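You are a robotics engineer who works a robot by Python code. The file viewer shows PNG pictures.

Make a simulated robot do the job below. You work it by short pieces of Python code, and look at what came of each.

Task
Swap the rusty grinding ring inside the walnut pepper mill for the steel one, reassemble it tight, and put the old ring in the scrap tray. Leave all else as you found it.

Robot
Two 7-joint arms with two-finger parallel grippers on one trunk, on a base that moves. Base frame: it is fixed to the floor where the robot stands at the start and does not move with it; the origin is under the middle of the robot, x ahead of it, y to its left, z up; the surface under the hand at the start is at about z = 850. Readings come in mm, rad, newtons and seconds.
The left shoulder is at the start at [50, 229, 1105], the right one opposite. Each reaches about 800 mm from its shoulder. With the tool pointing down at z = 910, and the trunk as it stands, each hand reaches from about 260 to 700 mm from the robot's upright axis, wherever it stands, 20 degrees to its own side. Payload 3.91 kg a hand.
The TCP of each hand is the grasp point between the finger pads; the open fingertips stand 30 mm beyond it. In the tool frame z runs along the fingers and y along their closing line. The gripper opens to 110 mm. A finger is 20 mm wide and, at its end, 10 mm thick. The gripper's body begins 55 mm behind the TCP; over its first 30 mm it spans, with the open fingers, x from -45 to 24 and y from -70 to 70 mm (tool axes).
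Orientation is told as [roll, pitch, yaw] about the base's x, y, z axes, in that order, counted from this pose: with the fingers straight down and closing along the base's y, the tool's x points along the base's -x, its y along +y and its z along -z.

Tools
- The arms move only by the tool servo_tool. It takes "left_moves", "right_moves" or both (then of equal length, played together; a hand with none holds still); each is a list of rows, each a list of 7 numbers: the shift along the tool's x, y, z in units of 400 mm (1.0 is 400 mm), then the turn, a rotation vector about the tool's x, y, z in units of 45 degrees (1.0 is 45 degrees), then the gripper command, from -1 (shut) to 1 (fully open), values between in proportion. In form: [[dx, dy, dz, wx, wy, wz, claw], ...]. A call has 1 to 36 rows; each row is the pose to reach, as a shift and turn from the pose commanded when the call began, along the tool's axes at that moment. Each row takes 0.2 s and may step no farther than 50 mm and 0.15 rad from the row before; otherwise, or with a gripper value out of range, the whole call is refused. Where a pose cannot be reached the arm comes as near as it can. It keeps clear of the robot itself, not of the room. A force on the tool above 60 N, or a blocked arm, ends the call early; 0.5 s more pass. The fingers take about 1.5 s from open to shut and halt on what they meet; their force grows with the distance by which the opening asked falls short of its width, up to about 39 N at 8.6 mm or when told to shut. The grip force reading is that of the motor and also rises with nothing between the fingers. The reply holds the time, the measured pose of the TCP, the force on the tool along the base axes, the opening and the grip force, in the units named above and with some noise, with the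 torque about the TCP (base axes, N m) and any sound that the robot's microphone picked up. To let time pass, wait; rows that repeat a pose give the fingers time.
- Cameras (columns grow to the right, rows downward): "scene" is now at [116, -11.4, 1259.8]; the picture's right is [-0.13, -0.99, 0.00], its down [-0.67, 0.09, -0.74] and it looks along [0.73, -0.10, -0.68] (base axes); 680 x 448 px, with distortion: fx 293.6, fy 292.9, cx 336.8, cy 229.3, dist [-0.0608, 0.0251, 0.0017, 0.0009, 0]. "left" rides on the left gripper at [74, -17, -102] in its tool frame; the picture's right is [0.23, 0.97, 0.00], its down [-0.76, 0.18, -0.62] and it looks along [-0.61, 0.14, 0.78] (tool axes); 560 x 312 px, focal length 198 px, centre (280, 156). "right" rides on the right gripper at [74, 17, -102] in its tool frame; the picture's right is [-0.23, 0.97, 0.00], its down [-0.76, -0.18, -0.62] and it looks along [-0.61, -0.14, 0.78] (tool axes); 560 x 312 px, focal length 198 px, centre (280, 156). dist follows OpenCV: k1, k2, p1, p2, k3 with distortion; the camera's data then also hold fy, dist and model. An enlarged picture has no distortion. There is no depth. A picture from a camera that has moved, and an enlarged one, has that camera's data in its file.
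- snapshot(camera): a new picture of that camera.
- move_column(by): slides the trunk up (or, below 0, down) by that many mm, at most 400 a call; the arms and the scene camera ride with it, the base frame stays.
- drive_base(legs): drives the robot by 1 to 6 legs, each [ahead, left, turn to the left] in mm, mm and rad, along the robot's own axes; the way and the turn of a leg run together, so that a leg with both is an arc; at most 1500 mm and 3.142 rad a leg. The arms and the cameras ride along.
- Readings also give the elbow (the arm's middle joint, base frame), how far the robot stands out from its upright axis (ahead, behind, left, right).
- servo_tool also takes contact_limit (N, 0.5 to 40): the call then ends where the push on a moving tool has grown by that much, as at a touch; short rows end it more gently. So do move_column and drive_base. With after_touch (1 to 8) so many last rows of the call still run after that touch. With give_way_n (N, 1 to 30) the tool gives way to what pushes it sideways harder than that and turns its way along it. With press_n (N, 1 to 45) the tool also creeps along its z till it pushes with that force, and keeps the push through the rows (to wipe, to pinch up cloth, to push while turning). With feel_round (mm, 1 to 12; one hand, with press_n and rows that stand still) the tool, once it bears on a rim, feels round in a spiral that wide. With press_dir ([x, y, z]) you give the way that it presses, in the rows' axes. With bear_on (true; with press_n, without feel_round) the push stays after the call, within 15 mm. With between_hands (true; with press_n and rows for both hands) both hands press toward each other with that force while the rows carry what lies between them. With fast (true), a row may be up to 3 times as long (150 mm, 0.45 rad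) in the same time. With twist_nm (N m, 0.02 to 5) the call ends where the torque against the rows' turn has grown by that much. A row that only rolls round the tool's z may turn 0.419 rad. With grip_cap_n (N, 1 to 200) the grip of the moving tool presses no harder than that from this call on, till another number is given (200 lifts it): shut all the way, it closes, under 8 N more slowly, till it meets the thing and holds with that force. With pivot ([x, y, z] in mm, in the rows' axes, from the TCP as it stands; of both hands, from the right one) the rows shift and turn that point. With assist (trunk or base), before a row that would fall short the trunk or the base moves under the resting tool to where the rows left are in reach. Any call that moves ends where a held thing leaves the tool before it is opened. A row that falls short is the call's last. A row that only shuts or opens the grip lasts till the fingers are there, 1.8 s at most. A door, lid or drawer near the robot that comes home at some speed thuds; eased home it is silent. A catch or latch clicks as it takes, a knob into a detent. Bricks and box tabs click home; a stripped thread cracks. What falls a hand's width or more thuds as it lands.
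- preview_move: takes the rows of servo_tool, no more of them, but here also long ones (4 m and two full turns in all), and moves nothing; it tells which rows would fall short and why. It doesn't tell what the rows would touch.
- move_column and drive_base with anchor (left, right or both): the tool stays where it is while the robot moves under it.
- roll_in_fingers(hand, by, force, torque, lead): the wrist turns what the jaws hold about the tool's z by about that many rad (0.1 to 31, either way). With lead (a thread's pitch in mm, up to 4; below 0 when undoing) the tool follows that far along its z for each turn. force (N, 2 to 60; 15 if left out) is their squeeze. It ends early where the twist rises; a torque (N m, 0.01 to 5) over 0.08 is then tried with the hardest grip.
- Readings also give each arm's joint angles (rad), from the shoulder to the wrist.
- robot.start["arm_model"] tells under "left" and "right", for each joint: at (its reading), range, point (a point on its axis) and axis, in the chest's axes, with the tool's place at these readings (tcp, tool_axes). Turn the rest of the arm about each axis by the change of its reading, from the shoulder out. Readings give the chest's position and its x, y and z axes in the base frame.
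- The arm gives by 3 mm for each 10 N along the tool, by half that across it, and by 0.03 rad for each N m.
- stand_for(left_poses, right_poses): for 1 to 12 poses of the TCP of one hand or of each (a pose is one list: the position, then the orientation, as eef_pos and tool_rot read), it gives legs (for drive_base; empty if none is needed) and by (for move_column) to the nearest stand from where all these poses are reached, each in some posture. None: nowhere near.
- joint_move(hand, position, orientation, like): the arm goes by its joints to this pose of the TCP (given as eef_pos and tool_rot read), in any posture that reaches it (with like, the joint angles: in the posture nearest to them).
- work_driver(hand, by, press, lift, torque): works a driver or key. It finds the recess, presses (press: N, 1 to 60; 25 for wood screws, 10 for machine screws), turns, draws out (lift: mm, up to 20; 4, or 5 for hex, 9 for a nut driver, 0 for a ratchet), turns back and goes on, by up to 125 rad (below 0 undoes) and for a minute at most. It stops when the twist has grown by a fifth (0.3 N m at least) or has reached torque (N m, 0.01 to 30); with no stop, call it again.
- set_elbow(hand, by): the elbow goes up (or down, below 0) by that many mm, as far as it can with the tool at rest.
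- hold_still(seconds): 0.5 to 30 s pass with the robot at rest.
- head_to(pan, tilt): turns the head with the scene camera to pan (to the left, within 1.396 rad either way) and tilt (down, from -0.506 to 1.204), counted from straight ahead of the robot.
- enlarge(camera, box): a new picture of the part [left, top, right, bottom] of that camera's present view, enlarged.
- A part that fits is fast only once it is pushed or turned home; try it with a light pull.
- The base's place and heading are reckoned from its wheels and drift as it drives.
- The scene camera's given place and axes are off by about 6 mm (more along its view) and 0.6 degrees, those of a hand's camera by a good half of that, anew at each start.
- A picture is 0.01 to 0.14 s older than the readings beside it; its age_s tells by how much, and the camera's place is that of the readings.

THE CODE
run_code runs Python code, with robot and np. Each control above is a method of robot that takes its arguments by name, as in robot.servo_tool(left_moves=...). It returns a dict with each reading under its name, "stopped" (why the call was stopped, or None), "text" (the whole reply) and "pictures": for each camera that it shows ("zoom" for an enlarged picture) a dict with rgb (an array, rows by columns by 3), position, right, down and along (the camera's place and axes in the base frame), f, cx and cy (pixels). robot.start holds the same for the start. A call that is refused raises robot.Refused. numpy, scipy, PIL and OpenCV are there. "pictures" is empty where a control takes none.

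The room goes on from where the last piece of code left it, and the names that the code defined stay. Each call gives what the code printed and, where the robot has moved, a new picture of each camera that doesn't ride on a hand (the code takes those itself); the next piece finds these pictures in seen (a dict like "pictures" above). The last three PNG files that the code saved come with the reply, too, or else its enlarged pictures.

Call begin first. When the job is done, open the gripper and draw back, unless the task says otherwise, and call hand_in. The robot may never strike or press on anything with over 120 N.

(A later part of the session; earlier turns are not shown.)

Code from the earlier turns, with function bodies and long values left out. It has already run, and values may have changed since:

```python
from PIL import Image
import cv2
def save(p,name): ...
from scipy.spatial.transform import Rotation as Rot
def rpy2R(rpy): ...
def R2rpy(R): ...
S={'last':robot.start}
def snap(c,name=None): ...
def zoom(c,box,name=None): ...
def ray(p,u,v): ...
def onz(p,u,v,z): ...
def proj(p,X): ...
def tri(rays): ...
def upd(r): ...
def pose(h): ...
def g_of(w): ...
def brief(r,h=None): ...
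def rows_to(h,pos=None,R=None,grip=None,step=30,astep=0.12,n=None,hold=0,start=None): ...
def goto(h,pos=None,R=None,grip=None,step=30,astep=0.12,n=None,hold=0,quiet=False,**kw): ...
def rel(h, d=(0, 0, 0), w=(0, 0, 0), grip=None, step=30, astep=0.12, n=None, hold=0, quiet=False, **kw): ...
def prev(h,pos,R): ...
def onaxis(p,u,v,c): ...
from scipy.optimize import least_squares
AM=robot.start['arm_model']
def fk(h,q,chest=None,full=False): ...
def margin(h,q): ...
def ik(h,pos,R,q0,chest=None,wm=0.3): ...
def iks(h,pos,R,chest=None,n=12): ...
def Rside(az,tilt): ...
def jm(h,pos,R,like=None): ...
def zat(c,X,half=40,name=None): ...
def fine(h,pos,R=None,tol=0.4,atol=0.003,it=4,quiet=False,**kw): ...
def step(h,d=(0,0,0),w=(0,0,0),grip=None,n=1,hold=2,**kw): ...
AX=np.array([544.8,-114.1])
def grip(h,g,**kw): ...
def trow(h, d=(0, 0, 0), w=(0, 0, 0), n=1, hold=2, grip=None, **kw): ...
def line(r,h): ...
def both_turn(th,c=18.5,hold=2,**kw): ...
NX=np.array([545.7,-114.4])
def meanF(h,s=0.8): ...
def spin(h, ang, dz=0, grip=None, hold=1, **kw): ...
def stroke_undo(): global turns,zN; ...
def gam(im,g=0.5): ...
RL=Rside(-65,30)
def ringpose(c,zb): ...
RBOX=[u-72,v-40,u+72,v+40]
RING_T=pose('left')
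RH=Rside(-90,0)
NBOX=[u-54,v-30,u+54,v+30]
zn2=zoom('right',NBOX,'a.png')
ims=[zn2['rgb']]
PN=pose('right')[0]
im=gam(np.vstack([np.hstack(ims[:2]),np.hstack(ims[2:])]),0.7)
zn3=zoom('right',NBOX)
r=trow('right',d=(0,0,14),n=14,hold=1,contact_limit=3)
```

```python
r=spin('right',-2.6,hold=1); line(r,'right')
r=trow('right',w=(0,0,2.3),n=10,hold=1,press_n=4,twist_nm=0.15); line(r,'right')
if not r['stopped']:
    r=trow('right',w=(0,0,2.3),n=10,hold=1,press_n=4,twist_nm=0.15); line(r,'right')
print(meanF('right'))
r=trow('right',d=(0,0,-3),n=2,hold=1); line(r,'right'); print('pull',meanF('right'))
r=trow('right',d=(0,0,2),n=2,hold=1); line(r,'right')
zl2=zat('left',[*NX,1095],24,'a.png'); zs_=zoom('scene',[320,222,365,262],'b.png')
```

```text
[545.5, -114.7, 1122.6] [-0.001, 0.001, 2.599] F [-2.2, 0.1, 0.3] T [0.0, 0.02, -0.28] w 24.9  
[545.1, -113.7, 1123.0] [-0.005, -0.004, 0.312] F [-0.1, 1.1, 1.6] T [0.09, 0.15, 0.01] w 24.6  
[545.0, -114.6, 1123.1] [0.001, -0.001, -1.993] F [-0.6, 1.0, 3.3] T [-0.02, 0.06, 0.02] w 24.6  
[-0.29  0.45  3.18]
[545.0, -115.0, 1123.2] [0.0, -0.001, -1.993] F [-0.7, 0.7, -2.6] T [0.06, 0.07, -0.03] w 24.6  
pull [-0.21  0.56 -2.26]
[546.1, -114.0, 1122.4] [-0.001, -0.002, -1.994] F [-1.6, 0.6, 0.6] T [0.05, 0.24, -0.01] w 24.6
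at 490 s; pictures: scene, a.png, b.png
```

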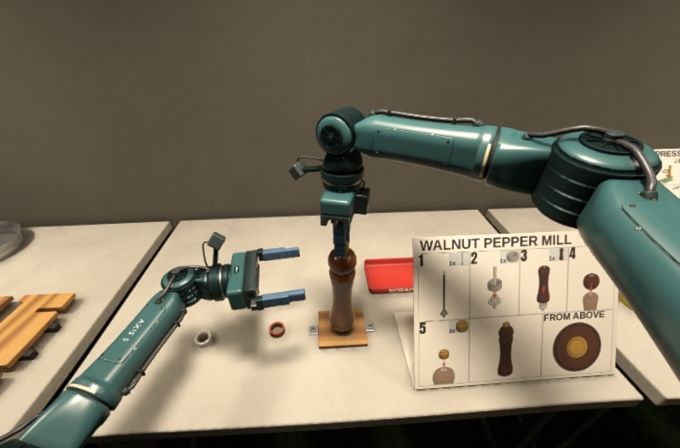

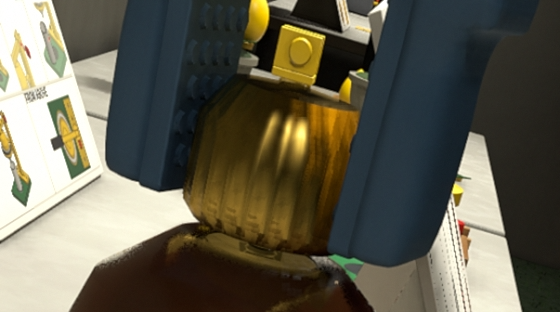

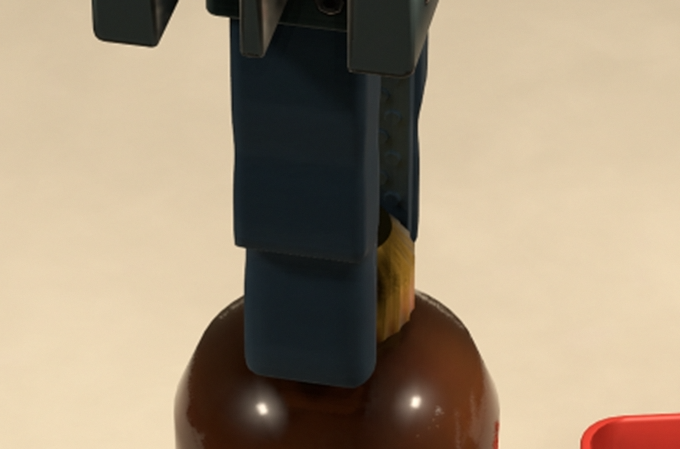

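```python
tin=4.6/(2*np.pi)
def stroke_in(tw=0.15):
    global tin
    trow('right',grip=g_of(34),hold=0)
    y=S['last']['right_tool_rot'][2]
    r=spin('right',-(1.57-y),hold=0)
    r=goto('right',[545.3,-114.3,max(1123.2-tin,1119.3)],[0,0,1.57],hold=2,quiet=True)
    r=trow('right',grip=-1,hold=0); p=r['right_eef_pos']; y0=r['right_tool_rot'][2]
    r=trow('right',d=(0,0,0.5),w=(0,0,np.pi-0.01),n=12,hold=1,twist_nm=tw)
    tin+=(y0-r['right_tool_rot'][2])/(2*np.pi)
    print('turns %.2f'%tin,'grip',p,end=' -> '); line(r,'right')
    return r
for k in range(8):
    r=stroke_in()
    if r['stopped'] or abs(r['right_torque'][2])>0.15: break
zl2=zat('left',[*NX,1095],24,'a.png'); zs_=zoom('scene',[320,222,365,262],'b.png')
```

```text
turns 1.23 grip [545.5, -113.0, 1123.2] -> [545.5, -113.5, 1122.9] [0.0, -0.002, -1.568] F [0.6, -0.6, 3.5] T [-0.06, -0.21, 0.0] w 25.1  
turns 1.73 grip [545.3, -114.2, 1123.0] -> [544.4, -113.9, 1122.1] [-0.002, 0.004, -1.57] F [-0.7, 0.6, 3.3] T [0.1, 0.04, 0.02] w 25.0  
turns 2.23 grip [544.6, -115.3, 1121.6] -> [544.9, -115.6, 1121.2] [-0.001, 0.005, -1.559] F [1.1, 1.2, 2.7] T [0.08, -0.03, 0.01] w 25.1  
turns 2.73 grip [544.4, -116.0, 1122.0] -> [544.5, -115.7, 1121.7] [0.0, 0.0, -1.568] F [0.0, 0.0, 2.9] T [0.03, 0.01, 0.03] w 24.9  
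turns 3.23 grip [545.7, -113.5, 1121.9] -> [545.3, -112.8, 1121.3] [0.003, 0.003, -1.57] F [-0.2, -0.7, 2.1] T [-0.04, -0.03, 0.02] w 24.9  
turns 3.73 grip [544.6, -114.1, 1117.4] -> [544.7, -113.6, 1117.0] [0.003, 0.001, -1.566] F [0.5, 0.2, 0.2] T [-0.01, 0.0, -0.01] w 25.1  
turns 4.09 grip [544.6, -115.3, 1118.3] -> [544.2, -114.9, 1118.1] [0.0, 0.0, -0.714] F [-0.1, 0.5, 0.3] T [0.04, 0.01, -0.03] w 24.8 stopped in row 10 (right hand): the torque grew by the amount asked; the commanded pose is now the measured one
at 539 s; pictures: scene, a.png, b.png
```

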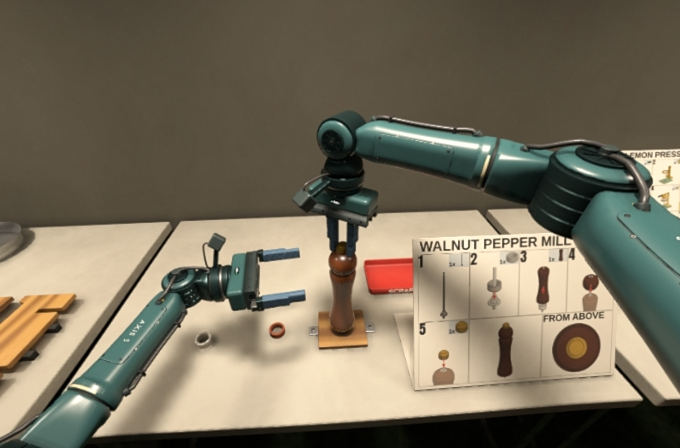

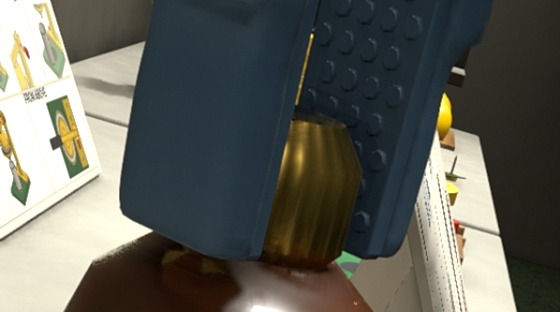

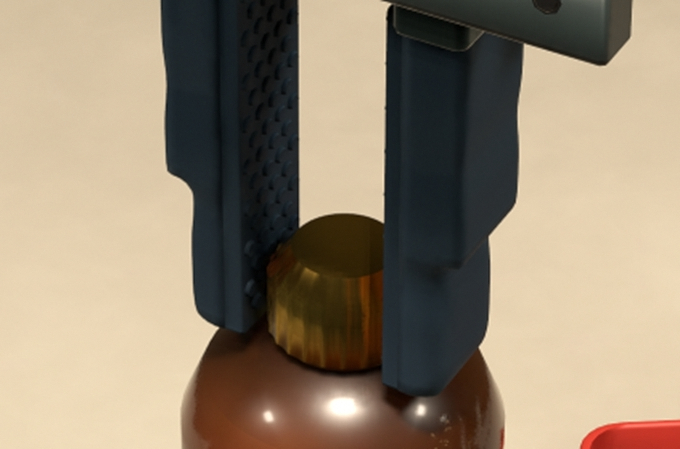

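```python
for k in range(10):
    r=trow('right',w=(0,0,0.07)); line(r,'right')
```

```text
[544.9, -115.3, 1119.2] [-0.001, -0.002, -0.778] F [0.0, 1.2, -0.1] T [-0.01, 0.01, 0.13] w 24.8  
[544.8, -115.6, 1119.2] [0.0, 0.001, -0.848] F [-0.5, 0.7, -0.4] T [0.05, -0.03, 0.14] w 24.8  
[544.9, -115.4, 1119.2] [0.001, 0.0, -0.918] F [-0.7, 1.6, 0.1] T [0.0, -0.03, 0.16] w 24.8  
[544.5, -115.4, 1119.2] [0.0, -0.003, -0.986] F [-0.5, 0.4, -0.1] T [0.04, -0.03, 0.19] w 24.8  
[545.1, -115.3, 1119.2] [-0.002, 0.0, -1.057] F [0.9, 0.5, -0.6] T [0.0, 0.03, 0.13] w 24.8  
[544.6, -115.1, 1119.2] [-0.001, -0.002, -1.126] F [-1.3, 1.3, -0.2] T [0.04, 0.0, 0.16] w 24.8  
[544.5, -115.7, 1119.0] [0.002, 0.0, -1.198] F [-0.4, 1.9, 0.1] T [0.09, -0.04, 0.14] w 24.8  
[544.3, -114.9, 1119.6] [0.001, 0.0, -1.265] F [-0.6, 1.3, -0.1] T [0.0, -0.09, 0.22] w 24.8  
[544.9, -115.8, 1120.5] [-0.005, 0.002, -1.337] F [-0.7, 1.2, 1.1] T [0.03, 0.04, 0.17] w 24.8  
[544.6, -115.3, 1120.5] [-0.003, 0.001, -1.407] F [-0.8, 2.0, 0.6] T [-0.02, 0.01, 0.21] w 24.8
at 547 s; pictures: scene
```

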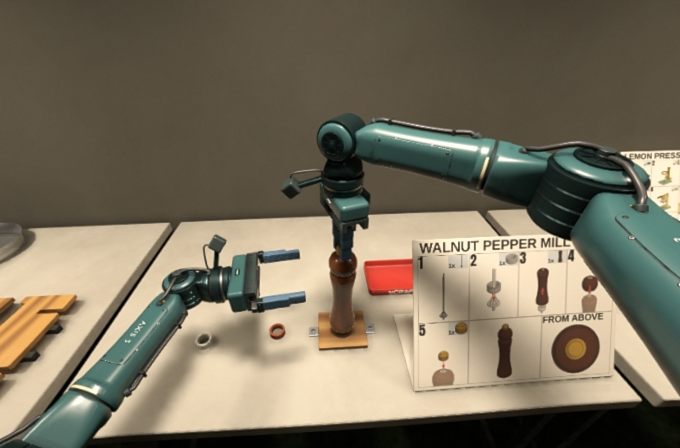

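```python
trow('right',grip=g_of(34),hold=0)
r=spin('right',-np.pi*0.75,hold=0)
r=goto('right',[545.3,-114.3,1119.5],[0,0,0.95],hold=2)
r=trow('right',grip=-1,hold=0)
ims=[]
for k in range(14):
    r=trow('right',w=(0,0,0.09),hold=3); line(r,'right')
    if k>=8: ims.append(zoom('right',NBOX)['rgb'][20:130,170:400])
im=cv2.resize(gam(np.vstack(ims),0.6),None,fx=2,fy=1.3)
for x in range(0,im.shape[1],60): im[:,x]=(0,255,255)
Image.fromarray(im).save('a.png')
```

```text
right pos [546.4, -113.7, 1119.8] rot [-0.002, 0.008, 0.945] F [-0.3, 0.3, 1.1] T [0.0, 0.0, 0.01] w 34.3 gf 0.1
  stopped: None | time: 549.6 ; right joints allow a turn about the tool's z of: [2.967, -2.793]
[546.1, -113.1, 1120.7] [-0.002, 0.003, 0.866] F [0.0, 0.8, 2.1] T [0.07, -0.02, 0.13] w 24.6  
[546.2, -112.9, 1120.6] [-0.003, 0.004, 0.771] F [0.4, 0.3, 2.5] T [-0.03, 0.07, 0.2] w 24.6  
[546.8, -112.8, 1120.6] [-0.001, 0.005, 0.683] F [-0.7, 1.2, 2.5] T [0.02, 0.04, 0.16] w 24.6  
[546.3, -112.8, 1120.6] [-0.006, 0.004, 0.595] F [-0.5, 0.6, 2.6] T [-0.02, 0.01, 0.2] w 24.6  
[546.6, -112.8, 1120.6] [-0.004, 0.003, 0.508] F [-1.2, -0.1, 3.2] T [0.03, 0.04, 0.19] w 24.6  
[546.8, -112.9, 1120.5] [-0.004, 0.003, 0.413] F [-1.8, -0.2, 2.8] T [0.0, 0.07, 0.2] w 24.6  
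[546.4, -112.9, 1120.4] [-0.005, -0.001, 0.321] F [0.4, -0.3, 2.9] T [0.0, 0.02, 0.22] w 24.6  
[546.8, -113.0, 1120.4] [-0.007, 0.002, 0.236] F [-1.0, 0.2, 3.7] T [0.01, 0.05, 0.26] w 24.6  
[546.6, -113.0, 1120.4] [-0.006, 0.001, 0.143] F [-0.5, 0.2, 3.5] T [0.04, 0.02, 0.23] w 24.6  
[546.6, -113.1, 1120.4] [-0.004, 0.001, 0.058] F [0.4, 0.1, 1.0] T [-0.01, 0.03, 0.24] w 24.6  
[546.6, -112.7, 1120.4] [-0.007, 0.0, -0.037] F [0.4, -0.9, 2.2] T [-0.08, 0.03, 0.24] w 24.6  
[546.6, -112.5, 1120.4] [-0.006, 0.002, -0.124] F [0.6, -1.3, 3.1] T [-0.04, -0.02, 0.18] w 24.6  
[546.5, -112.4, 1120.4] [-0.006, -0.005, -0.213] F [1.5, -1.6, 0.5] T [-0.03, -0.04, 0.22] w 24.6  
[546.5, -112.6, 1120.4] [-0.005, -0.004, -0.303] F [1.3, -1.7, 2.3] T [0.01, -0.03, 0.23] w 24.5
at 563 s; pictures: scene, a.png
```

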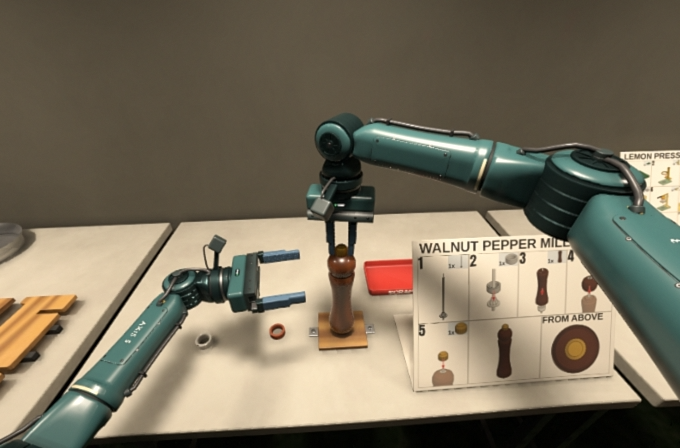

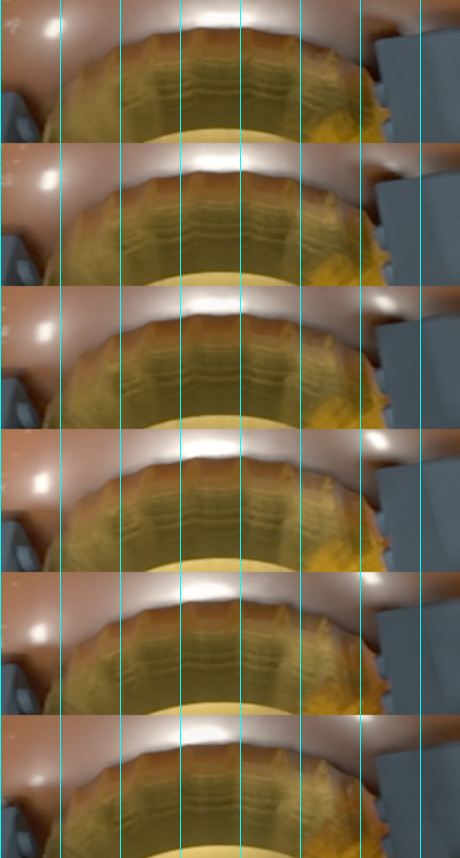

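```python
def tq(h,s=0.5):
    v=[upd(robot.hold_still(seconds=s))[h+'_torque'][2] for k in range(2)]
    return np.mean(v)
ims=[]
for k in range(12):
    r=trow('right',w=(0,0,0.09),hold=3); line(r,'right')
    if k>=6: ims.append(zoom('right',NBOX)['rgb'][20:130,170:400])
im=cv2.resize(gam(np.vstack(ims),0.6),None,fx=2,fy=1.3)
for x in range(0,im.shape[1],60): im[:,x]=(0,255,255)
Image.fromarray(im).save('a.png')
zat('left',[*NX,1070],40,'b.png')
```

```text
[546.0, -112.7, 1120.3] [-0.004, -0.006, -0.397] F [0.8, -1.0, 2.8] T [-0.03, 0.01, 0.22] w 24.5  
[545.4, -113.6, 1119.3] [-0.004, -0.007, -0.485] F [0.6, -0.7, 2.7] T [-0.01, -0.04, 0.21] w 24.5  
[545.7, -113.9, 1119.3] [-0.004, -0.006, -0.575] F [-0.8, 0.2, 0.3] T [-0.01, 0.08, 0.24] w 25.0  
[545.4, -113.8, 1119.3] [-0.005, -0.006, -0.667] F [0.1, -1.8, 2.4] T [0.01, -0.03, 0.27] w 25.0  
[545.6, -113.3, 1119.3] [-0.005, -0.006, -0.756] F [-0.7, -0.6, -0.6] T [-0.04, 0.01, 0.3] w 25.0  
[545.4, -113.4, 1119.3] [-0.004, -0.005, -0.845] F [-0.1, -1.2, 0.1] T [0.04, -0.04, 0.29] w 24.9  
[545.7, -114.0, 1119.3] [-0.001, -0.005, -0.932] F [1.7, -1.3, -0.7] T [0.01, -0.04, 0.3] w 25.0  
[545.3, -113.8, 1119.7] [-0.004, -0.002, -1.021] F [-1.2, -0.2, 0.1] T [-0.01, 0.05, 0.23] w 25.0  
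[545.0, -113.8, 1119.7] [-0.003, -0.003, -1.11] F [-1.6, -0.7, 0.0] T [0.03, 0.0, 0.29] w 25.0  
[545.2, -113.7, 1119.7] [-0.003, -0.002, -1.208] F [-1.8, -0.9, -0.2] T [0.02, 0.07, 0.3] w 24.7  
[544.9, -113.8, 1119.7] [0.0, -0.004, -1.295] F [-1.8, -0.5, 1.6] T [-0.01, -0.07, 0.27] w 24.7  
[545.9, -114.6, 1121.0] [-0.002, -0.005, -1.387] F [-1.7, -0.8, 1.7] T [0.0, 0.05, 0.21] w 24.7
at 574 s; pictures: scene, a.png, b.png
```

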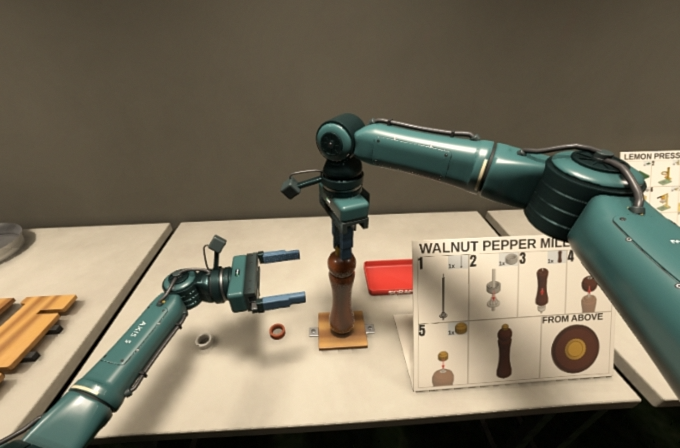

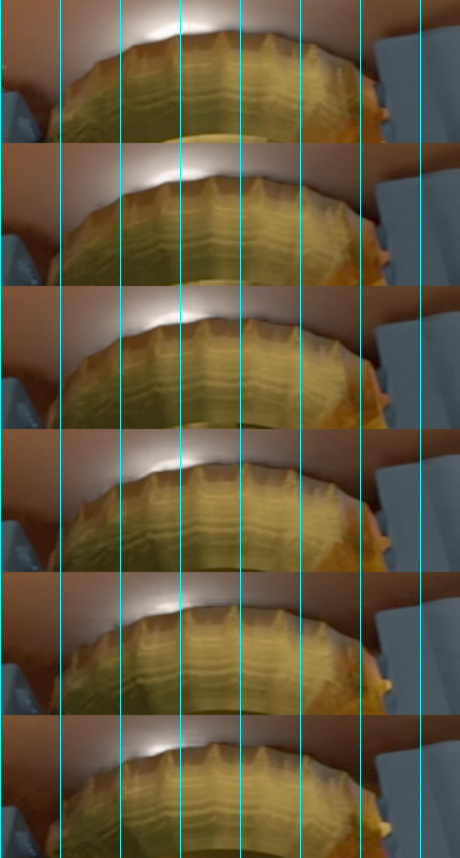

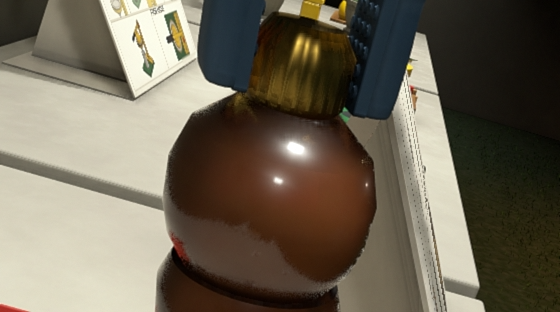

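```python
def shared_grip(az):
    global RH
    YAW=np.radians(az+90); RH=Rside(az,0)
    trow('right',grip=g_of(34),hold=0)
    goto('right',[545.8,-114.2,1120.5],[0,0,YAW],hold=2,astep=0.14,quiet=True)
    fine('right',[545.8,-114.2,1119.5],[0,0,YAW],tol=1.0,atol=0.008,it=2)
    r=trow('right',grip=-1,hold=1)
    return r
az=-54
shared_grip(az)
c=np.r_[545.7,-114.5,1100.5]
goto('left',c-90*RH[:,2],RH,grip=g_of(64),hold=1)
goto('left',c-17.5*RH[:,2],RH,step=8,hold=2,contact_limit=3)
goto('left',c-17.5*RH[:,2],RH,grip=g_of(38),hold=3)
zat('right',[*AX,1100],60,'a.png'); zat('left',[*AX,1100],60,'b.png')
```

```text
right pos [545.5, -113.8, 1118.6] rot [0.003, 0.001, 0.628] F [-0.7, -0.2, -0.1] T [0.02, 0.02, -0.01] w 33.9 gf 0.0
  stopped: None | time: 579.1 ; right joints allow a turn about the tool's z of: [2.793, -3.142]
left pos [493.2, -40.3, 1102.3] rot [1.656, 1.57, -2.43] F [0.3, -0.2, 0.8] T [-0.01, -0.01, 0.0] w 64.3 gf 0.0
  stopped: None | time: 581.9 ; left joints allow a turn about the tool's z of: [3.491, -1.396]
left pos [534.8, -99.7, 1100.8] rot [1.933, 1.571, -2.152] F [-0.6, -0.1, -0.4] T [0.0, 0.02, 0.0] w 64.3 gf 0.0
  stopped: None | time: 585.5 ; left joints allow a turn about the tool's z of: [3.491, -1.047]
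left pos [536.4, -101.8, 1097.8] rot [1.844, 1.571, -2.244] F [0.1, 0.0, 0.0] T [0.01, 0.02, 0.03] w 38.3 gf 0.0
  stopped: None | time: 586.4 ; left joints allow a turn about the tool's z of: [3.491, -1.047]
at 586 s; pictures: scene, a.png, b.png
```

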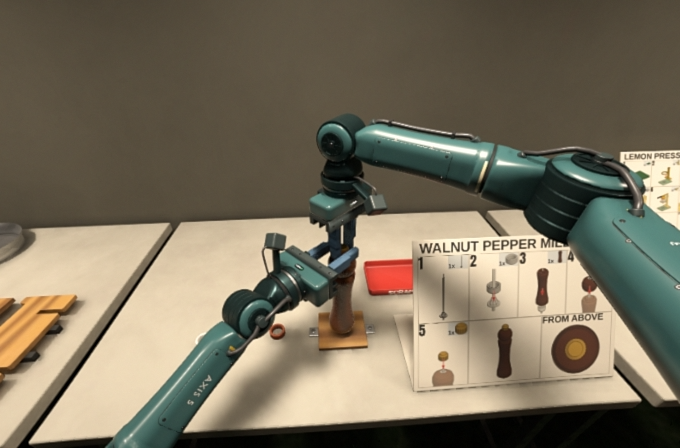

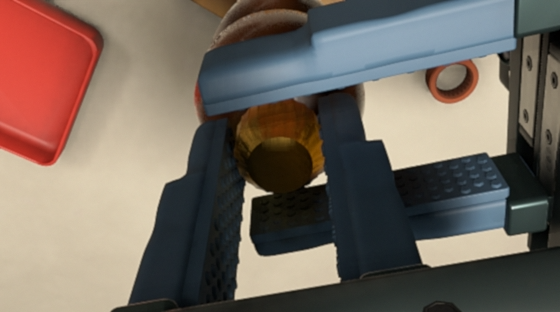

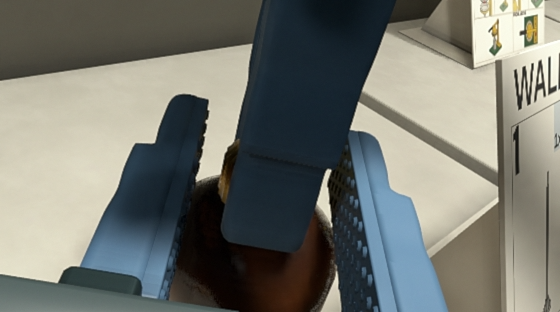

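```python
r=rel('left',d=(0,0,1.5),hold=2)
r=grip('left',-1); brief(r,'right')
def tsum(r):
    pl=np.array(r['left_eef_pos']); pr=np.array(r['right_eef_pos'])
    return r['left_torque'][2]+np.cross((pl-pr)/1000,r['left_ft_force'])[2]+r['right_torque'][2]
hist=[]
for k in range(13):
    r=both_turn(-0.05,c=16); hist.append(tsum(r))
    if r['stopped'] or np.linalg.norm(r['left_ft_force'])>12 or np.mean(hist[-2:])>0.43: break
```

```text
left pos [534.7, -102.2, 1101.4] rot [2.217, 1.568, -1.87] F [-0.7, 0.0, 0.6] T [0.04, -0.01, 0.01] w 38.3 gf 0.0
  stopped: None | time: 587.2 ; left joints allow a turn about the tool's z of: [3.491, -1.047]
left pos [535.1, -101.9, 1101.0] rot [2.026, 1.571, -2.057] F [2.5, 0.4, 0.3] T [0.0, 0.0, 0.05] w 24.7 gf 38.4
  stopped: None | time: 588.4 ; left joints allow a turn about the tool's z of: [3.491, -1.047]
right pos [545.3, -113.9, 1118.7] rot [0.003, 0.001, 0.628] F [-0.9, -0.9, 0.6] T [-0.02, -0.05, 0.02] w 24.8 gf 38.8
  stopped: None | time: 588.4 ; left joints allow a turn about the tool's z of: [3.491, -1.047]
yaw 0.58 TL -0.07 TR 0.15 sum 0.08 FL [1.6, 1.0, 1.3] FR [-1.3, -1.0, 0.4] w 24.7 24.8  
yaw 0.529 TL 0.16 TR 0.05 sum 0.21 FL [-0.6, 0.4, -0.6] FR [0.9, -0.2, 0.8] w 24.7 24.8  
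yaw 0.487 TL 0.11 TR 0.21 sum 0.32 FL [1.9, 1.0, 0.8] FR [-0.9, 0.3, 0.4] w 24.7 24.8  
yaw 0.432 TL 0.17 TR 0.18 sum 0.35 FL [-0.8, 1.0, 0.7] FR [0.0, 0.3, 0.1] w 24.7 24.8  
yaw 0.384 TL 0.19 TR 0.18 sum 0.37 FL [0.2, -0.5, 1.3] FR [-0.4, -0.1, 0.4] w 24.7 24.8  
yaw 0.331 TL 0.13 TR 0.25 sum 0.38 FL [-0.3, 1.1, 1.0] FR [2.6, 1.0, -0.3] w 24.7 24.8  
yaw 0.282 TL 0.21 TR 0.13 sum 0.34 FL [-1.3, -0.2, -0.1] FR [3.6, 0.4, 0.5] w 24.7 24.8  
yaw 0.233 TL 0.17 TR 0.19 sum 0.36 FL [-0.8, -1.5, 1.0] FR [2.1, 2.0, -0.2] w 24.7 24.8  
yaw 0.182 TL 0.15 TR 0.17 sum 0.32 FL [0.4, -3.2, 2.0] FR [2.2, 4.1, 0.3] w 24.7 24.8  
yaw 0.133 TL 0.17 TR 0.17 sum 0.34 FL [0.1, -1.9, 0.5] FR [0.9, 2.3, 0.7] w 24.7 24.8  
yaw 0.086 TL 0.25 TR 0.09 sum 0.34 FL [0.4, -1.8, 1.3] FR [1.0, 2.6, 0.0] w 24.7 24.8  
yaw 0.035 TL 0.12 TR 0.26 sum 0.38 FL [1.1, -1.8, 0.7] FR [1.5, 2.2, 0.5] w 24.7 24.8  
yaw -0.017 TL 0.14 TR 0.26 sum 0.40 FL [-0.6, -2.0, 0.4] FR [1.3, 3.1, 0.0] w 24.7 24.8
at 598 s; pictures: scene
```

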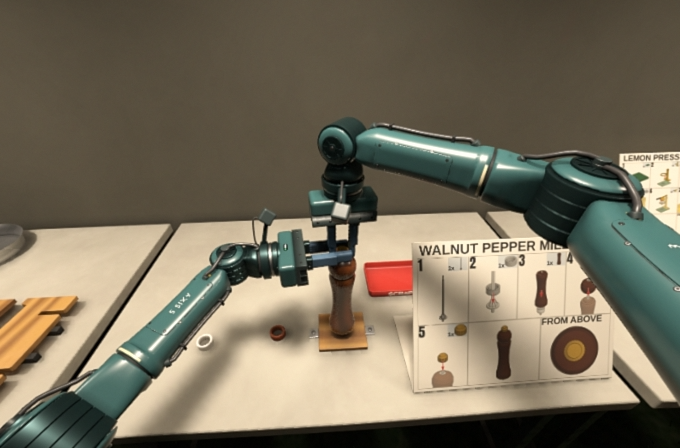

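```python
both_turn(0.08,c=16)
grip('left',g_of(60))
r=trow('left',d=(0,0,-25),n=3,hold=0)
shared_grip(az)
goto('left',c-45*RH[:,2],RH,hold=1)
goto('left',c-17.5*RH[:,2],RH,step=8,hold=2,contact_limit=3)
goto('left',c-17.5*RH[:,2],RH,grip=g_of(38),hold=3)
zat('left',[*AX,1100],60,'b.png')
r=grip('left',-1); brief(r,'right')
hist=[]
if r['left_gripper_width']<25.5 and np.linalg.norm(r['left_ft_force'])<8:
  for k in range(13):
    r=both_turn(-0.05,c=17); hist.append(tsum(r))
    if r['stopped'] or np.linalg.norm(r['left_ft_force'])>12 or (k>3 and np.mean(hist[-3:])>0.43): break
```

```text
yaw 0.062 TL 0.05 TR 0.08 sum 0.13 FL [0.8, -1.0, -0.3] FR [-0.1, 2.4, -0.5] w 24.7 24.8  
left pos [543.8, -98.4, 1100.3] rot [0.783, 1.568, 2.417] F [-0.6, 0.5, 0.1] T [0.01, -0.02, 0.0] w 59.7 gf 0.0
  stopped: None | time: 599.8 ; left joints allow a turn about the tool's z of: [1.571, -5.411]
right pos [546.0, -113.8, 1121.8] rot [0.005, 0.004, 0.621] F [0.6, -0.4, -0.6] T [0.01, -0.01, 0.01] w 33.6 gf 0.1
  stopped: None | time: 604.2 ; right joints allow a turn about the tool's z of: [2.618, -3.142]
left pos [519.7, -75.6, 1100.8] rot [2.408, 1.569, -1.68] F [-0.4, 0.0, 0.2] T [-0.02, -0.02, 0.01] w 59.7 gf 0.1
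  stopped: None | time: 606.7 ; left joints allow a turn about the tool's z of: [2.618, -5.585]
left pos [535.2, -102.0, 1101.6] rot [-3.042, 1.569, -0.839] F [-0.4, 0.8, 0.2] T [-0.04, -0.01, 0.0] w 59.7 gf 0.0
  stopped: None | time: 608.4 ; left joints allow a turn about the tool's z of: [2.793, -5.236]
left pos [534.5, -99.3, 1099.9] rot [3.057, 1.57, -1.022] F [0.2, -0.6, -0.5] T [-0.03, 0.0, 0.01] w 37.7 gf 0.0
  stopped: None | time: 609.3 ; left joints allow a turn about the tool's z of: [2.793, -5.236]
left pos [534.9, -99.0, 1100.0] rot [-2.631, 1.571, -0.437] F [0.5, 0.4, 0.5] T [0.02, -0.03, 0.01] w 24.9 gf 39.5
  stopped: None | time: 610.5 ; left joints allow a turn about the tool's z of: [2.793, -5.236]
right pos [545.8, -113.7, 1121.9] rot [0.005, 0.004, 0.621] F [-0.3, -0.1, 0.4] T [-0.03, 0.01, 0.03] w 24.9 gf 39.4
  stopped: None | time: 610.5 ; left joints allow a turn about the tool's z of: [2.793, -5.236]
yaw 0.579 TL 0.04 TR 0.07 sum 0.11 FL [-1.6, 2.6, 0.8] FR [0.5, 0.4, -0.4] w 24.9 24.9  
yaw 0.531 TL 0.04 TR 0.18 sum 0.22 FL [-1.0, 2.9, 0.8] FR [2.0, -0.8, 0.3] w 24.9 24.9  
yaw 0.484 TL 0.11 TR 0.18 sum 0.29 FL [-0.6, 1.7, 1.8] FR [-0.8, -0.1, 0.5] w 24.9 24.9  
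yaw 0.429 TL 0.14 TR 0.25 sum 0.39 FL [-1.1, 1.0, 1.7] FR [-1.4, 0.0, 0.0] w 24.9 24.9  
yaw 0.382 TL 0.15 TR 0.24 sum 0.39 FL [-0.6, 1.6, 1.2] FR [-2.6, 1.4, 0.2] w 24.9 24.9  
yaw 0.334 TL 0.15 TR 0.22 sum 0.37 FL [0.9, 0.2, 2.8] FR [0.6, 2.3, 0.0] w 24.9 25.1  
yaw 0.279 TL 0.21 TR 0.16 sum 0.37 FL [-1.3, 1.6, 0.3] FR [0.9, 2.2, -0.4] w 24.9 24.8  
yaw 0.232 TL 0.17 TR 0.23 sum 0.40 FL [0.1, 0.3, 0.4] FR [-1.0, 1.4, -0.1] w 24.9 24.8  
yaw 0.187 TL 0.13 TR 0.24 sum 0.37 FL [0.5, -0.4, 3.1] FR [1.1, 2.4, -0.1] w 24.9 24.8  
yaw 0.129 TL 0.25 TR 0.13 sum 0.38 FL [0.8, 0.9, 0.6] FR [0.9, 0.1, -0.3] w 24.9 24.8  
yaw 0.084 TL 0.16 TR 0.24 sum 0.40 FL [0.2, 1.7, -0.7] FR [0.7, 0.4, 0.1] w 24.9 24.8  
yaw 0.033 TL 0.20 TR 0.27 sum 0.47 FL [0.3, 3.2, 0.4] FR [-0.4, -0.7, 0.8] w 24.9 24.8  
yaw -0.013 TL 0.15 TR 0.22 sum 0.37 FL [2.0, 2.6, 0.2] FR [-4.0, -1.1, -0.3] w 24.9 24.8
at 620 s; pictures: scene, b.png
```

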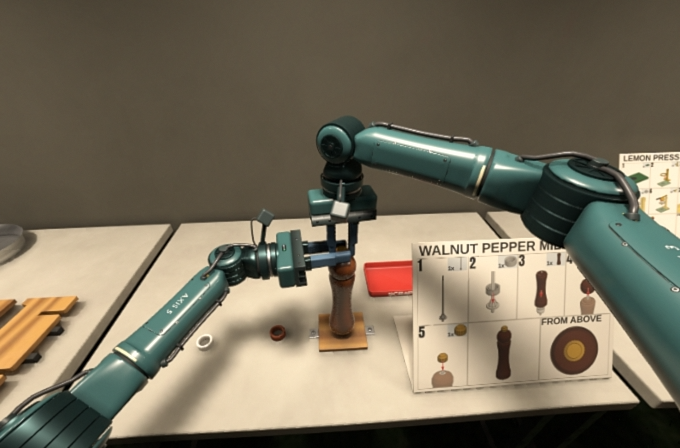

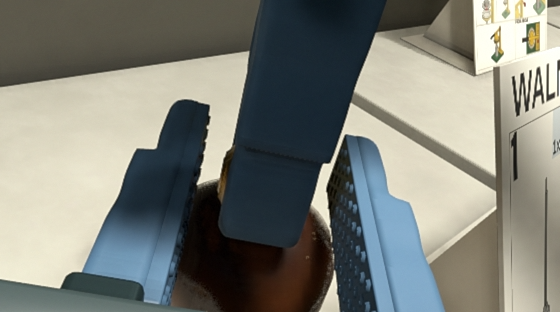

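```python
both_turn(0.1,c=17)
grip('left',g_of(64))
r=trow('left',d=(0,0,-110),n=6,hold=0)
grip('right',g_of(50))
goto('right',[545,-114,1230],None,step=20,hold=1)
zt=zat('right',[700,-280,855],45,'a.png')
goto('right',[430,-260,1300],[0,0,0],hold=0)
zm=zoom('scene',[295,225,455,360],'b.png')
r=upd(robot.head_to(pan=0,tilt=1.2)); print(r['stands out'],r['trunk travel left (down, up)'])
pf=snap('scene'); Image.fromarray(gam(pf['rgb'],0.5)).save('c.png')
```

```text
yaw 0.075 TL 0.09 TR 0.06 sum 0.15 FL [2.4, 0.9, -0.4] FR [-1.3, 0.4, 1.1] w 24.9 24.8  
left pos [542.5, -97.1, 1099.5] rot [-0.01, 1.569, 1.639] F [0.2, -0.7, 0.0] T [0.02, -0.02, 0.01] w 64.2 gf 0.1
  stopped: None | time: 621.7 ; left joints allow a turn about the tool's z of: [1.571, -5.411]
right pos [544.7, -114.4, 1121.4] rot [-0.001, 0.005, 0.077] F [0.0, -0.2, 0.3] T [0.04, 0.01, -0.01] w 49.8 gf 0.1
  stopped: None | time: 624.5 ; right joints allow a turn about the tool's z of: [2.094, -3.665]
right pos [544.7, -113.9, 1231.4] rot [-0.001, 0.005, 0.077] F [-0.1, -0.2, -0.4] T [-0.04, 0.02, 0.01] w 49.8 gf 0.1
  stopped: None | time: 626.1 ; right joints allow a turn about the tool's z of: [2.269, -3.665]
right pos [430.6, -259.5, 1297.8] rot [-0.002, 0.0, -0.005] F [1.0, -0.8, -0.7] T [0.02, -0.02, 0.0] w 49.8 gf 0.1
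  stopped: None | time: 627.9 ; right joints allow a turn about the tool's z of: [2.269, -3.84]
[585.0, 295.0, 419.0, 523.0] [-498.0, 5.0]
at 629 s; pictures: scene, a.png, b.png, c.png
```

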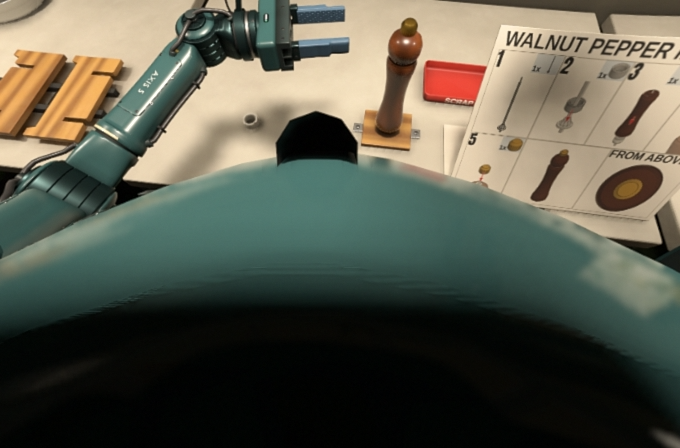

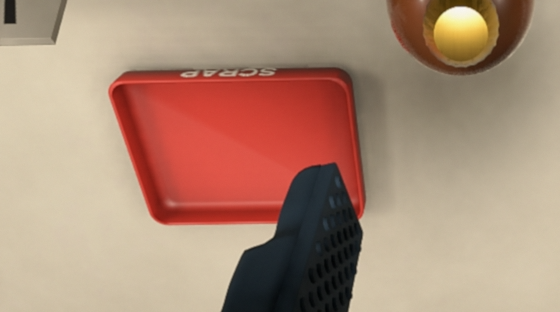

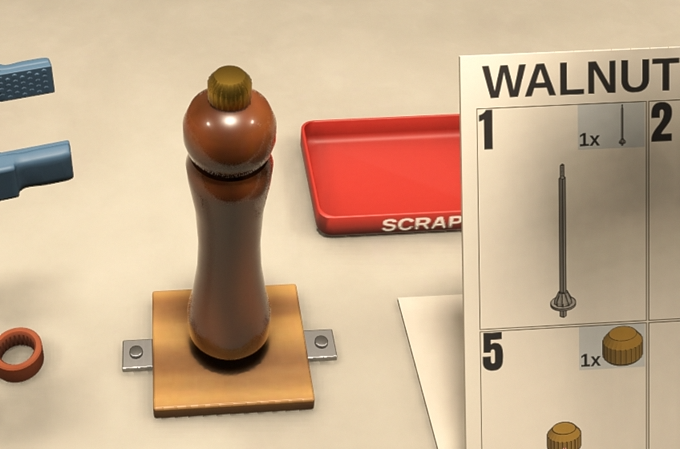

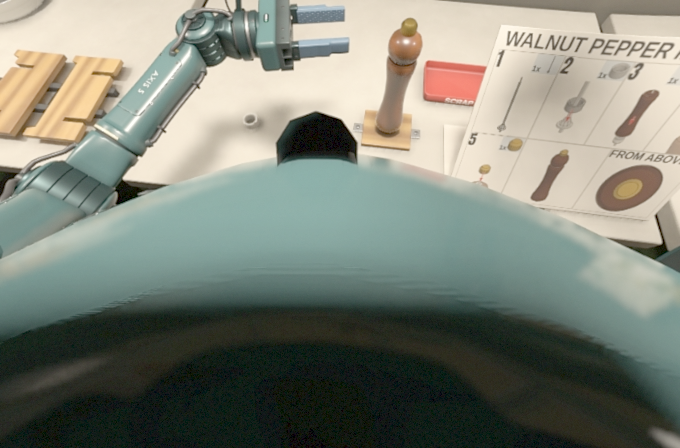

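```python
for uv in [(110,84),(352,74),(366,218),(152,224)]: print(onz(zt,*uv,868))
print(tri([ray(zt,349,78),ray(zm,316,209)]),tri([ray(zt,362,217),ray(zm,303,124)]))
r=upd(robot.head_to(pan=-0.2,tilt=0.7))
goto('left',[540,120,1100],None,hold=0,quiet=True)
prev('left',[320,120,1080],Rside(-90,40))
goto('left',[320,120,1080],Rside(-90,40),hold=2)
pb=snap('left'); Image.fromarray(cv2.resize(gam(pb['rgb'],0.5),None,fx=2,fy=2)).save('a.png'); print(pb['position'])
Image.fromarray(gam(snap('scene')['rgb'],0.45)).save('b.png')
```

```text
[ 620.6   -377.038  868.   ]
[ 639.248 -207.091  868.   ]
[ 756.586 -225.689  868.   ]
[ 736.206 -398.144  868.   ]
(array([ 636.246, -206.838,  882.775]), [0.38, 0.38]) (array([ 756.76 , -230.578,  865.217]), [1.18, 1.18])
every row is in reach
left pos [320.5, 120.3, 1081.7] rot [0.003, 0.871, 1.57] F [0.8, -0.1, -0.7] T [0.02, 0.03, 0.02] w 64.2 gf 0.0
  stopped: None | time: 633.9 ; left joints allow a turn about the tool's z of: [2.269, -3.665]
[ 335.6  150.5 1202.6]
at 634 s; pictures: scene, a.png, b.png
```

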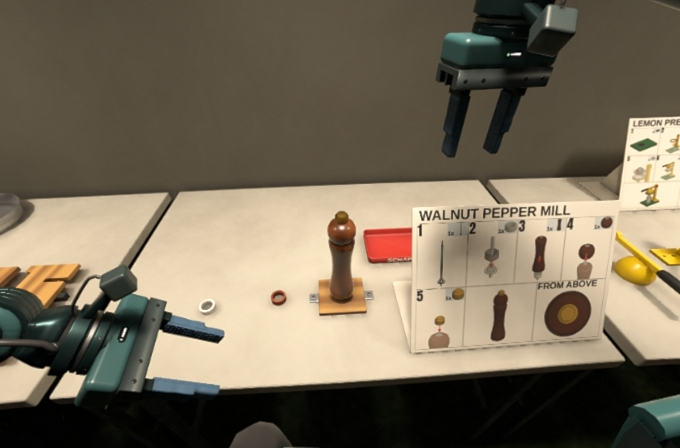

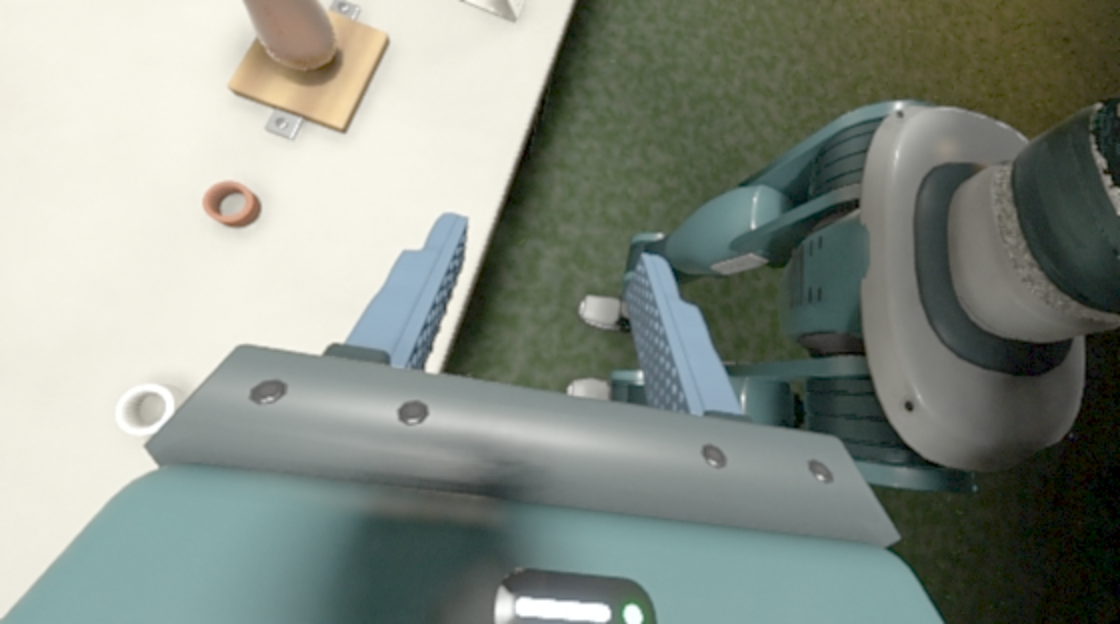

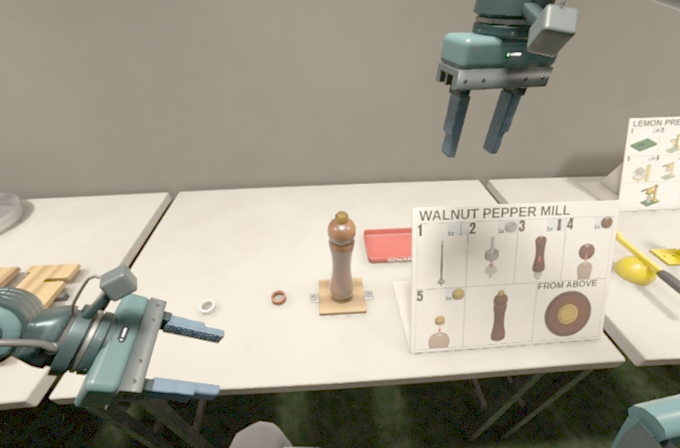

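```python
print('toe',onz(pb,290,156,30),'pelvis',onz(pb,431,150,850),onz(pb,431,150,950),'thigh',onz(pb,392,140,750),'knee',onz(pb,335,130,450),'edge',onz(pb,250,110,850),onz(pb,285,5,850))
CT0=np.array([522,-244,1116.]); CT1=CT0+430*np.array([-0.139,-0.99,0])
def segd(a,b,c,d,n=40):
    A=a+np.linspace(0,1,n)[:,None]*(b-a); B=c+np.linspace(0,1,n)[:,None]*(d-c)
    return np.linalg.norm(A[:,None]-B[None],axis=2).min()
def clear(h,q,chest=None):
    P,R,pts=fk(h,q,chest,True); sh,el,wr=pts[1],pts[3],pts[5]
    m0=np.array([545,-114,860.]); m1=np.array([545,-114,1106.])
    return np.round([segd(el,wr,CT0,CT1),segd(sh,el,CT0,CT1),segd(el,wr,m0,m1)])
for ch in [(150,0,1278),(180,0,1278),(170,-60,1278)]:
  for yaw in [-1.57]:
    print(ch,yaw)
    for q in iks('right',[700,-262,884],[0,0,yaw],chest=ch,n=14): print('      clear',clear('right',q,ch))
```

```text
toe [  98.286 -110.08    30.   ] pelvis [-39.961   4.097 850.   ] [ 66.551  45.618 950.   ] thigh [-25.704 -42.828 750.   ] knee [   5.69  -162.655  450.   ] edge [351.525  -0.923 850.   ] [ 319.906 -253.816  850.   ]
(150, 0, 1278) -1.57
   [ 0.71   0.341 -0.484  1.1    0.558 -1.656  1.812] margin 0.35 elbow [ 405.784 -323.833 1065.507]
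   [ 0.783  0.44  -0.713  1.1   -2.38   1.579 -1.231] margin 0.43 elbow [ 412.471 -349.275 1085.949]
   [ 1.066  0.59  -1.342  1.1   -1.917  1.33  -1.068] margin 0.68 elbow [ 437.111 -385.329 1152.169]
   [ 1.201  0.601 -1.604  1.1    1.401 -1.218  2.105] margin 0.79 elbow [ 448.612 -387.879 1180.823]
   [ 1.554 -0.339  2.349  1.1   -1.978 -0.881  0.95 ] margin 0.06 elbow [ 496.85  -139.504 1258.83 ]
      clear [ 47. 116. 177.]
      clear [ 34.  99. 187.]
      clear [ 15.  74. 200.]
      clear [ 37.  84. 202.]
      clear [101. 179. 113.]
(180, 0, 1278) -1.57
   [ 1.354  0.667 -1.902  1.279 -1.61   1.078 -0.921] margin 0.66 elbow [ 477.822 -405.953 1216.634]
   [ 0.532  0.056  0.033  1.279  0.033 -1.813  1.521] margin 0.19 elbow [ 404.24  -246.974 1021.462]
   [ 0.844  0.619 -1.011  1.279 -2.142  1.482 -1.053] margin 0.53 elbow [ 432.937 -395.061 1111.466]
   [ 0.627 -0.274  0.525  1.279  2.63   1.728 -1.971] margin 0.13 elbow [ 420.626 -154.791 1044.226]
   [ 1.424  0.644 -2.026  1.279  1.613 -1.017  2.221] margin 0.54 elbow [ 484.507 -400.859 1231.258]
   [ 0.688  0.503 -0.684  1.279  0.762 -1.622  1.973] margin 0.39 elbow [ 418.243 -367.225 1073.178]
      clear [ 70. 103. 208.]
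      clear [ 73. 149. 140.]
      clear [ 15.  67. 202.]
      clear [ 75. 152.  83.]
      clear [ 80. 116. 208.]
      clear [ 43.  96. 193.]
(170, -60, 1278) -1.57
   [ 0.597  0.14  -0.302  1.225  0.286 -1.768  1.806] margin 0.24 elbow [ 408.875 -326.268 1034.215]
   [ 0.847  0.463 -0.978  1.225  0.906 -1.533  2.149] margin 0.47 elbow [ 440.749 -412.593 1097.756]
   [ 1.163  0.549 -1.56   1.224 -1.837  1.266 -0.857] margin 0.74 elbow [ 472.311 -433.856 1169.146]
   [ 0.616 -0.311  0.383  1.225  2.672  1.724 -1.807] margin 0.09 elbow [ 406.845 -201.155 1045.907]
   [ 1.425  0.497 -2.033  1.225  1.63  -1.027  2.312] margin 0.53 elbow [ 496.67  -421.161 1228.185]
      clear [ 67. 130. 178.]
      clear [ 24.  60. 206.]
      clear [ 38.  58. 211.]
      clear [ 61. 141. 113.]
      clear [ 85. 112. 212.]
at 634 s; pictures: none, as the robot has not moved
```

```python
def ik3(h,pos,R,q0,q3,chest):
    if np.shape(R)==(3,): R=rpy2R(R)
    rg=np.array(AM[h]['range'])
    def f(q):
        P,RR=fk(h,q,chest); return np.r_[(P-pos),300*Rot.from_matrix(RR@R.T).as_rotvec(),100*(q[2]-q3)]
    s=least_squares(f,np.clip(q0,rg[:,0]+1e-3,rg[:,1]-1e-3),bounds=(rg[:,0],rg[:,1])); return s.x,np.linalg.norm(s.fun)
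for ch in [(180,0,1278),(180,50,1278)]:
  for z in [884,1000]:
    for q3 in [-1.6,-1.9,-2.2,-2.45]:
        q,e=ik3('right',np.array([700,-262,z]),[0,0,-1.57],np.array([1.42,0.64,-2.0,1.28,1.6,-1.0,2.2]),q3,ch)
        print(ch,z,q,round(e,1),fk('right',q,ch,True)[2][3].round(),clear('right',q,ch))
print(S['last']['right_joint angles'])
```

```text
(180, 0, 1278) 884 [ 1.179  0.692 -1.6    1.279  1.352 -1.22   2.201] 0.0 [ 462. -411. 1181.] [ 43.  75. 208.]
(180, 0, 1278) 884 [ 1.353  0.667 -1.9    1.279  1.531 -1.079  2.221] 0.0 [ 478. -406. 1216.] [ 70. 103. 209.]
(180, 0, 1278) 884 [ 1.515  0.599 -2.2    1.279  1.737 -0.927  2.209] 0.0 [ 494. -391. 1251.] [ 93. 136. 208.]
(180, 0, 1278) 884 [ 1.632  0.505 -2.45   1.279  1.956 -0.791  2.159] 0.0 [ 508. -368. 1280.] [109. 164. 205.]
(180, 0, 1278) 1000 [ 1.405  0.79  -1.6    1.471  1.469 -1.414  2.261] 0.0 [ 459. -435. 1239.] [112. 128. 229.]
(180, 0, 1278) 1000 [ 1.602  0.765 -1.9    1.471  1.626 -1.267  2.264] 0.0 [ 467. -430. 1279.] [138. 165. 230.]
(180, 0, 1278) 1000 [ 1.786  0.693 -2.2    1.471  1.808 -1.109  2.239] 0.0 [ 476. -415. 1320.] [159. 205. 230.]
(180, 0, 1278) 1000 [ 1.921  0.591 -2.45   1.471  2.002 -0.964  2.181] 0.0 [ 484. -391. 1354.] [172. 234. 230.]
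(180, 50, 1278) 884 [ 1.179  0.772 -1.6    1.245  1.392 -1.196  2.081] 0.0 [ 448. -381. 1187.] [ 40.  90. 200.]
(180, 50, 1278) 884 [ 1.351  0.749 -1.9    1.245  1.565 -1.066  2.095] 0.0 [ 463. -376. 1219.] [ 64. 111. 201.]
(180, 50, 1278) 884 [ 1.511  0.686 -2.2    1.245  1.765 -0.927  2.079] 0.0 [ 479. -363. 1251.] [ 85. 138. 200.]
(180, 50, 1278) 884 [ 1.626  0.599 -2.45   1.245  1.976 -0.802  2.029] 0.0 [ 494. -343. 1277.] [101. 162. 198.]
(180, 50, 1278) 1000 [ 1.405  0.877 -1.6    1.439  1.486 -1.402  2.14 ] 0.0 [ 440. -405. 1242.] [111. 139. 225.]
(180, 50, 1278) 1000 [ 1.601  0.854 -1.9    1.439  1.633 -1.269  2.142] 0.0 [ 448. -400. 1278.] [133. 170. 227.]
(180, 50, 1278) 1000 [ 1.784  0.789 -2.2    1.439  1.803 -1.126  2.119] 0.0 [ 457. -388. 1315.] [152. 204. 228.]
(180, 50, 1278) 1000 [ 1.918  0.696 -2.45   1.439  1.983 -0.993  2.068] 0.0 [ 467. -368. 1347.] [165. 233. 229.]
[2.155, 0.89, -1.674, 1.681, 1.981, -1.874, 0.838]
at 634 s; pictures: none, as the robot has not moved
```

```python
goto('left',[545,85,1000],RL,grip=g_of(58),hold=0,step=25)
T=RING_T[0].copy(); T[2]=875.5
goto('left',T+[0,0,25],RL,hold=2)
goto('left',T,RL,step=4,hold=2,contact_limit=3)
zoom('left',RBOX,'a.png')
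r=grip('left',-1); ZG=r['left_eef_pos'][2]
if 33<r['left_gripper_width']<37:
    rel('left',d=(0,0,60),step=15,hold=0,quiet=True)
    goto('left',[397,-12,935],RL,hold=0)
    goto('left',[397,-12,ZG+10],RL,step=10,hold=2)
    r=goto('left',[397,-12,ZG-4],RL,step=1.5,hold=1,contact_limit=2.5)
    grip('left',g_of(58)); RING_T2=pose('left')
    zoom('left',RBOX,'b.png')
    rel('left',d=(0,0,80),step=20,hold=0)
```

```text
left pos [543.5, 85.5, 998.8] rot [-0.008, 1.048, 1.999] F [0.2, 0.4, 0.2] T [0.01, 0.02, 0.0] w 57.9 gf 0.1
  stopped: None | time: 636.4 ; left joints allow a turn about the tool's z of: [2.094, -3.665]
left pos [561.8, 51.7, 900.4] rot [-0.003, 1.047, 2.003] F [-0.5, -0.5, -0.2] T [-0.01, 0.0, -0.02] w 57.9 gf 0.0
  stopped: None | time: 637.8 ; left joints allow a turn about the tool's z of: [1.92, -5.585]
left pos [560.1, 49.0, 876.3] rot [0.006, 1.045, 2.017] F [0.4, -0.6, -0.2] T [0.03, -0.03, -0.01] w 57.9 gf 0.0
  stopped: None | time: 639.7 ; left joints allow a turn about the tool's z of: [1.745, -5.585]
left pos [560.2, 48.9, 876.3] rot [0.006, 1.045, 2.017] F [1.0, 0.0, -0.3] T [0.0, 0.03, 0.02] w 34.6 gf 39.4
  stopped: None | time: 640.9 ; left joints allow a turn about the tool's z of: [1.745, -5.585]
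left pos [396.6, -12.2, 933.8] rot [0.0, 1.057, 2.006] F [-0.7, 0.1, -1.3] T [0.01, -0.01, 0.01] w 34.6 gf 38.7
  stopped: None | time: 643.6 ; left joints allow a turn about the tool's z of: [3.665, -2.618]
left pos [399.3, -12.9, 886.6] rot [0.005, 1.044, 2.012] F [-0.3, 0.6, -1.1] T [0.0, 0.03, 0.0] w 34.6 gf 39.2
  stopped: None | time: 645.2 ; left joints allow a turn about the tool's z of: [3.491, -2.793]
left pos [395.7, -12.0, 877.3] rot [0.004, 1.045, 2.014] F [-0.7, 0.1, 1.3] T [-0.03, 0.01, 0.02] w 34.6 gf 39.0
  stopped: stopped in row 10 (left hand): the force on the tool changed by as much as was asked; the commanded pose now lies on the row's line, as far along as the tool got | time: 647.7 ; left joints allow a turn about the tool's z of: [3.491, -2.793] ; stopped in row 10 (left hand): the force on the tool changed by as much as was asked; the commanded pose now lies on the row's line, as far along as the tool got
left pos [395.8, -12.0, 877.3] rot [0.004, 1.045, 2.014] F [-0.1, -0.7, -0.1] T [-0.02, 0.01, 0.03] w 57.8 gf 0.1
  stopped: None | time: 648.6 ; left joints allow a turn about the tool's z of: [3.491, -2.793]
left pos [397.2, -13.0, 956.7] rot [0.005, 1.044, 2.012] F [-0.6, -1.0, 0.0] T [0.02, 0.03, -0.01] w 57.8 gf 0.0
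  stopped: None | time: 649.8 ; left joints allow a turn about the tool's z of: [3.665, -2.618]
at 650 s; pictures: scene, a.png, b.png
```

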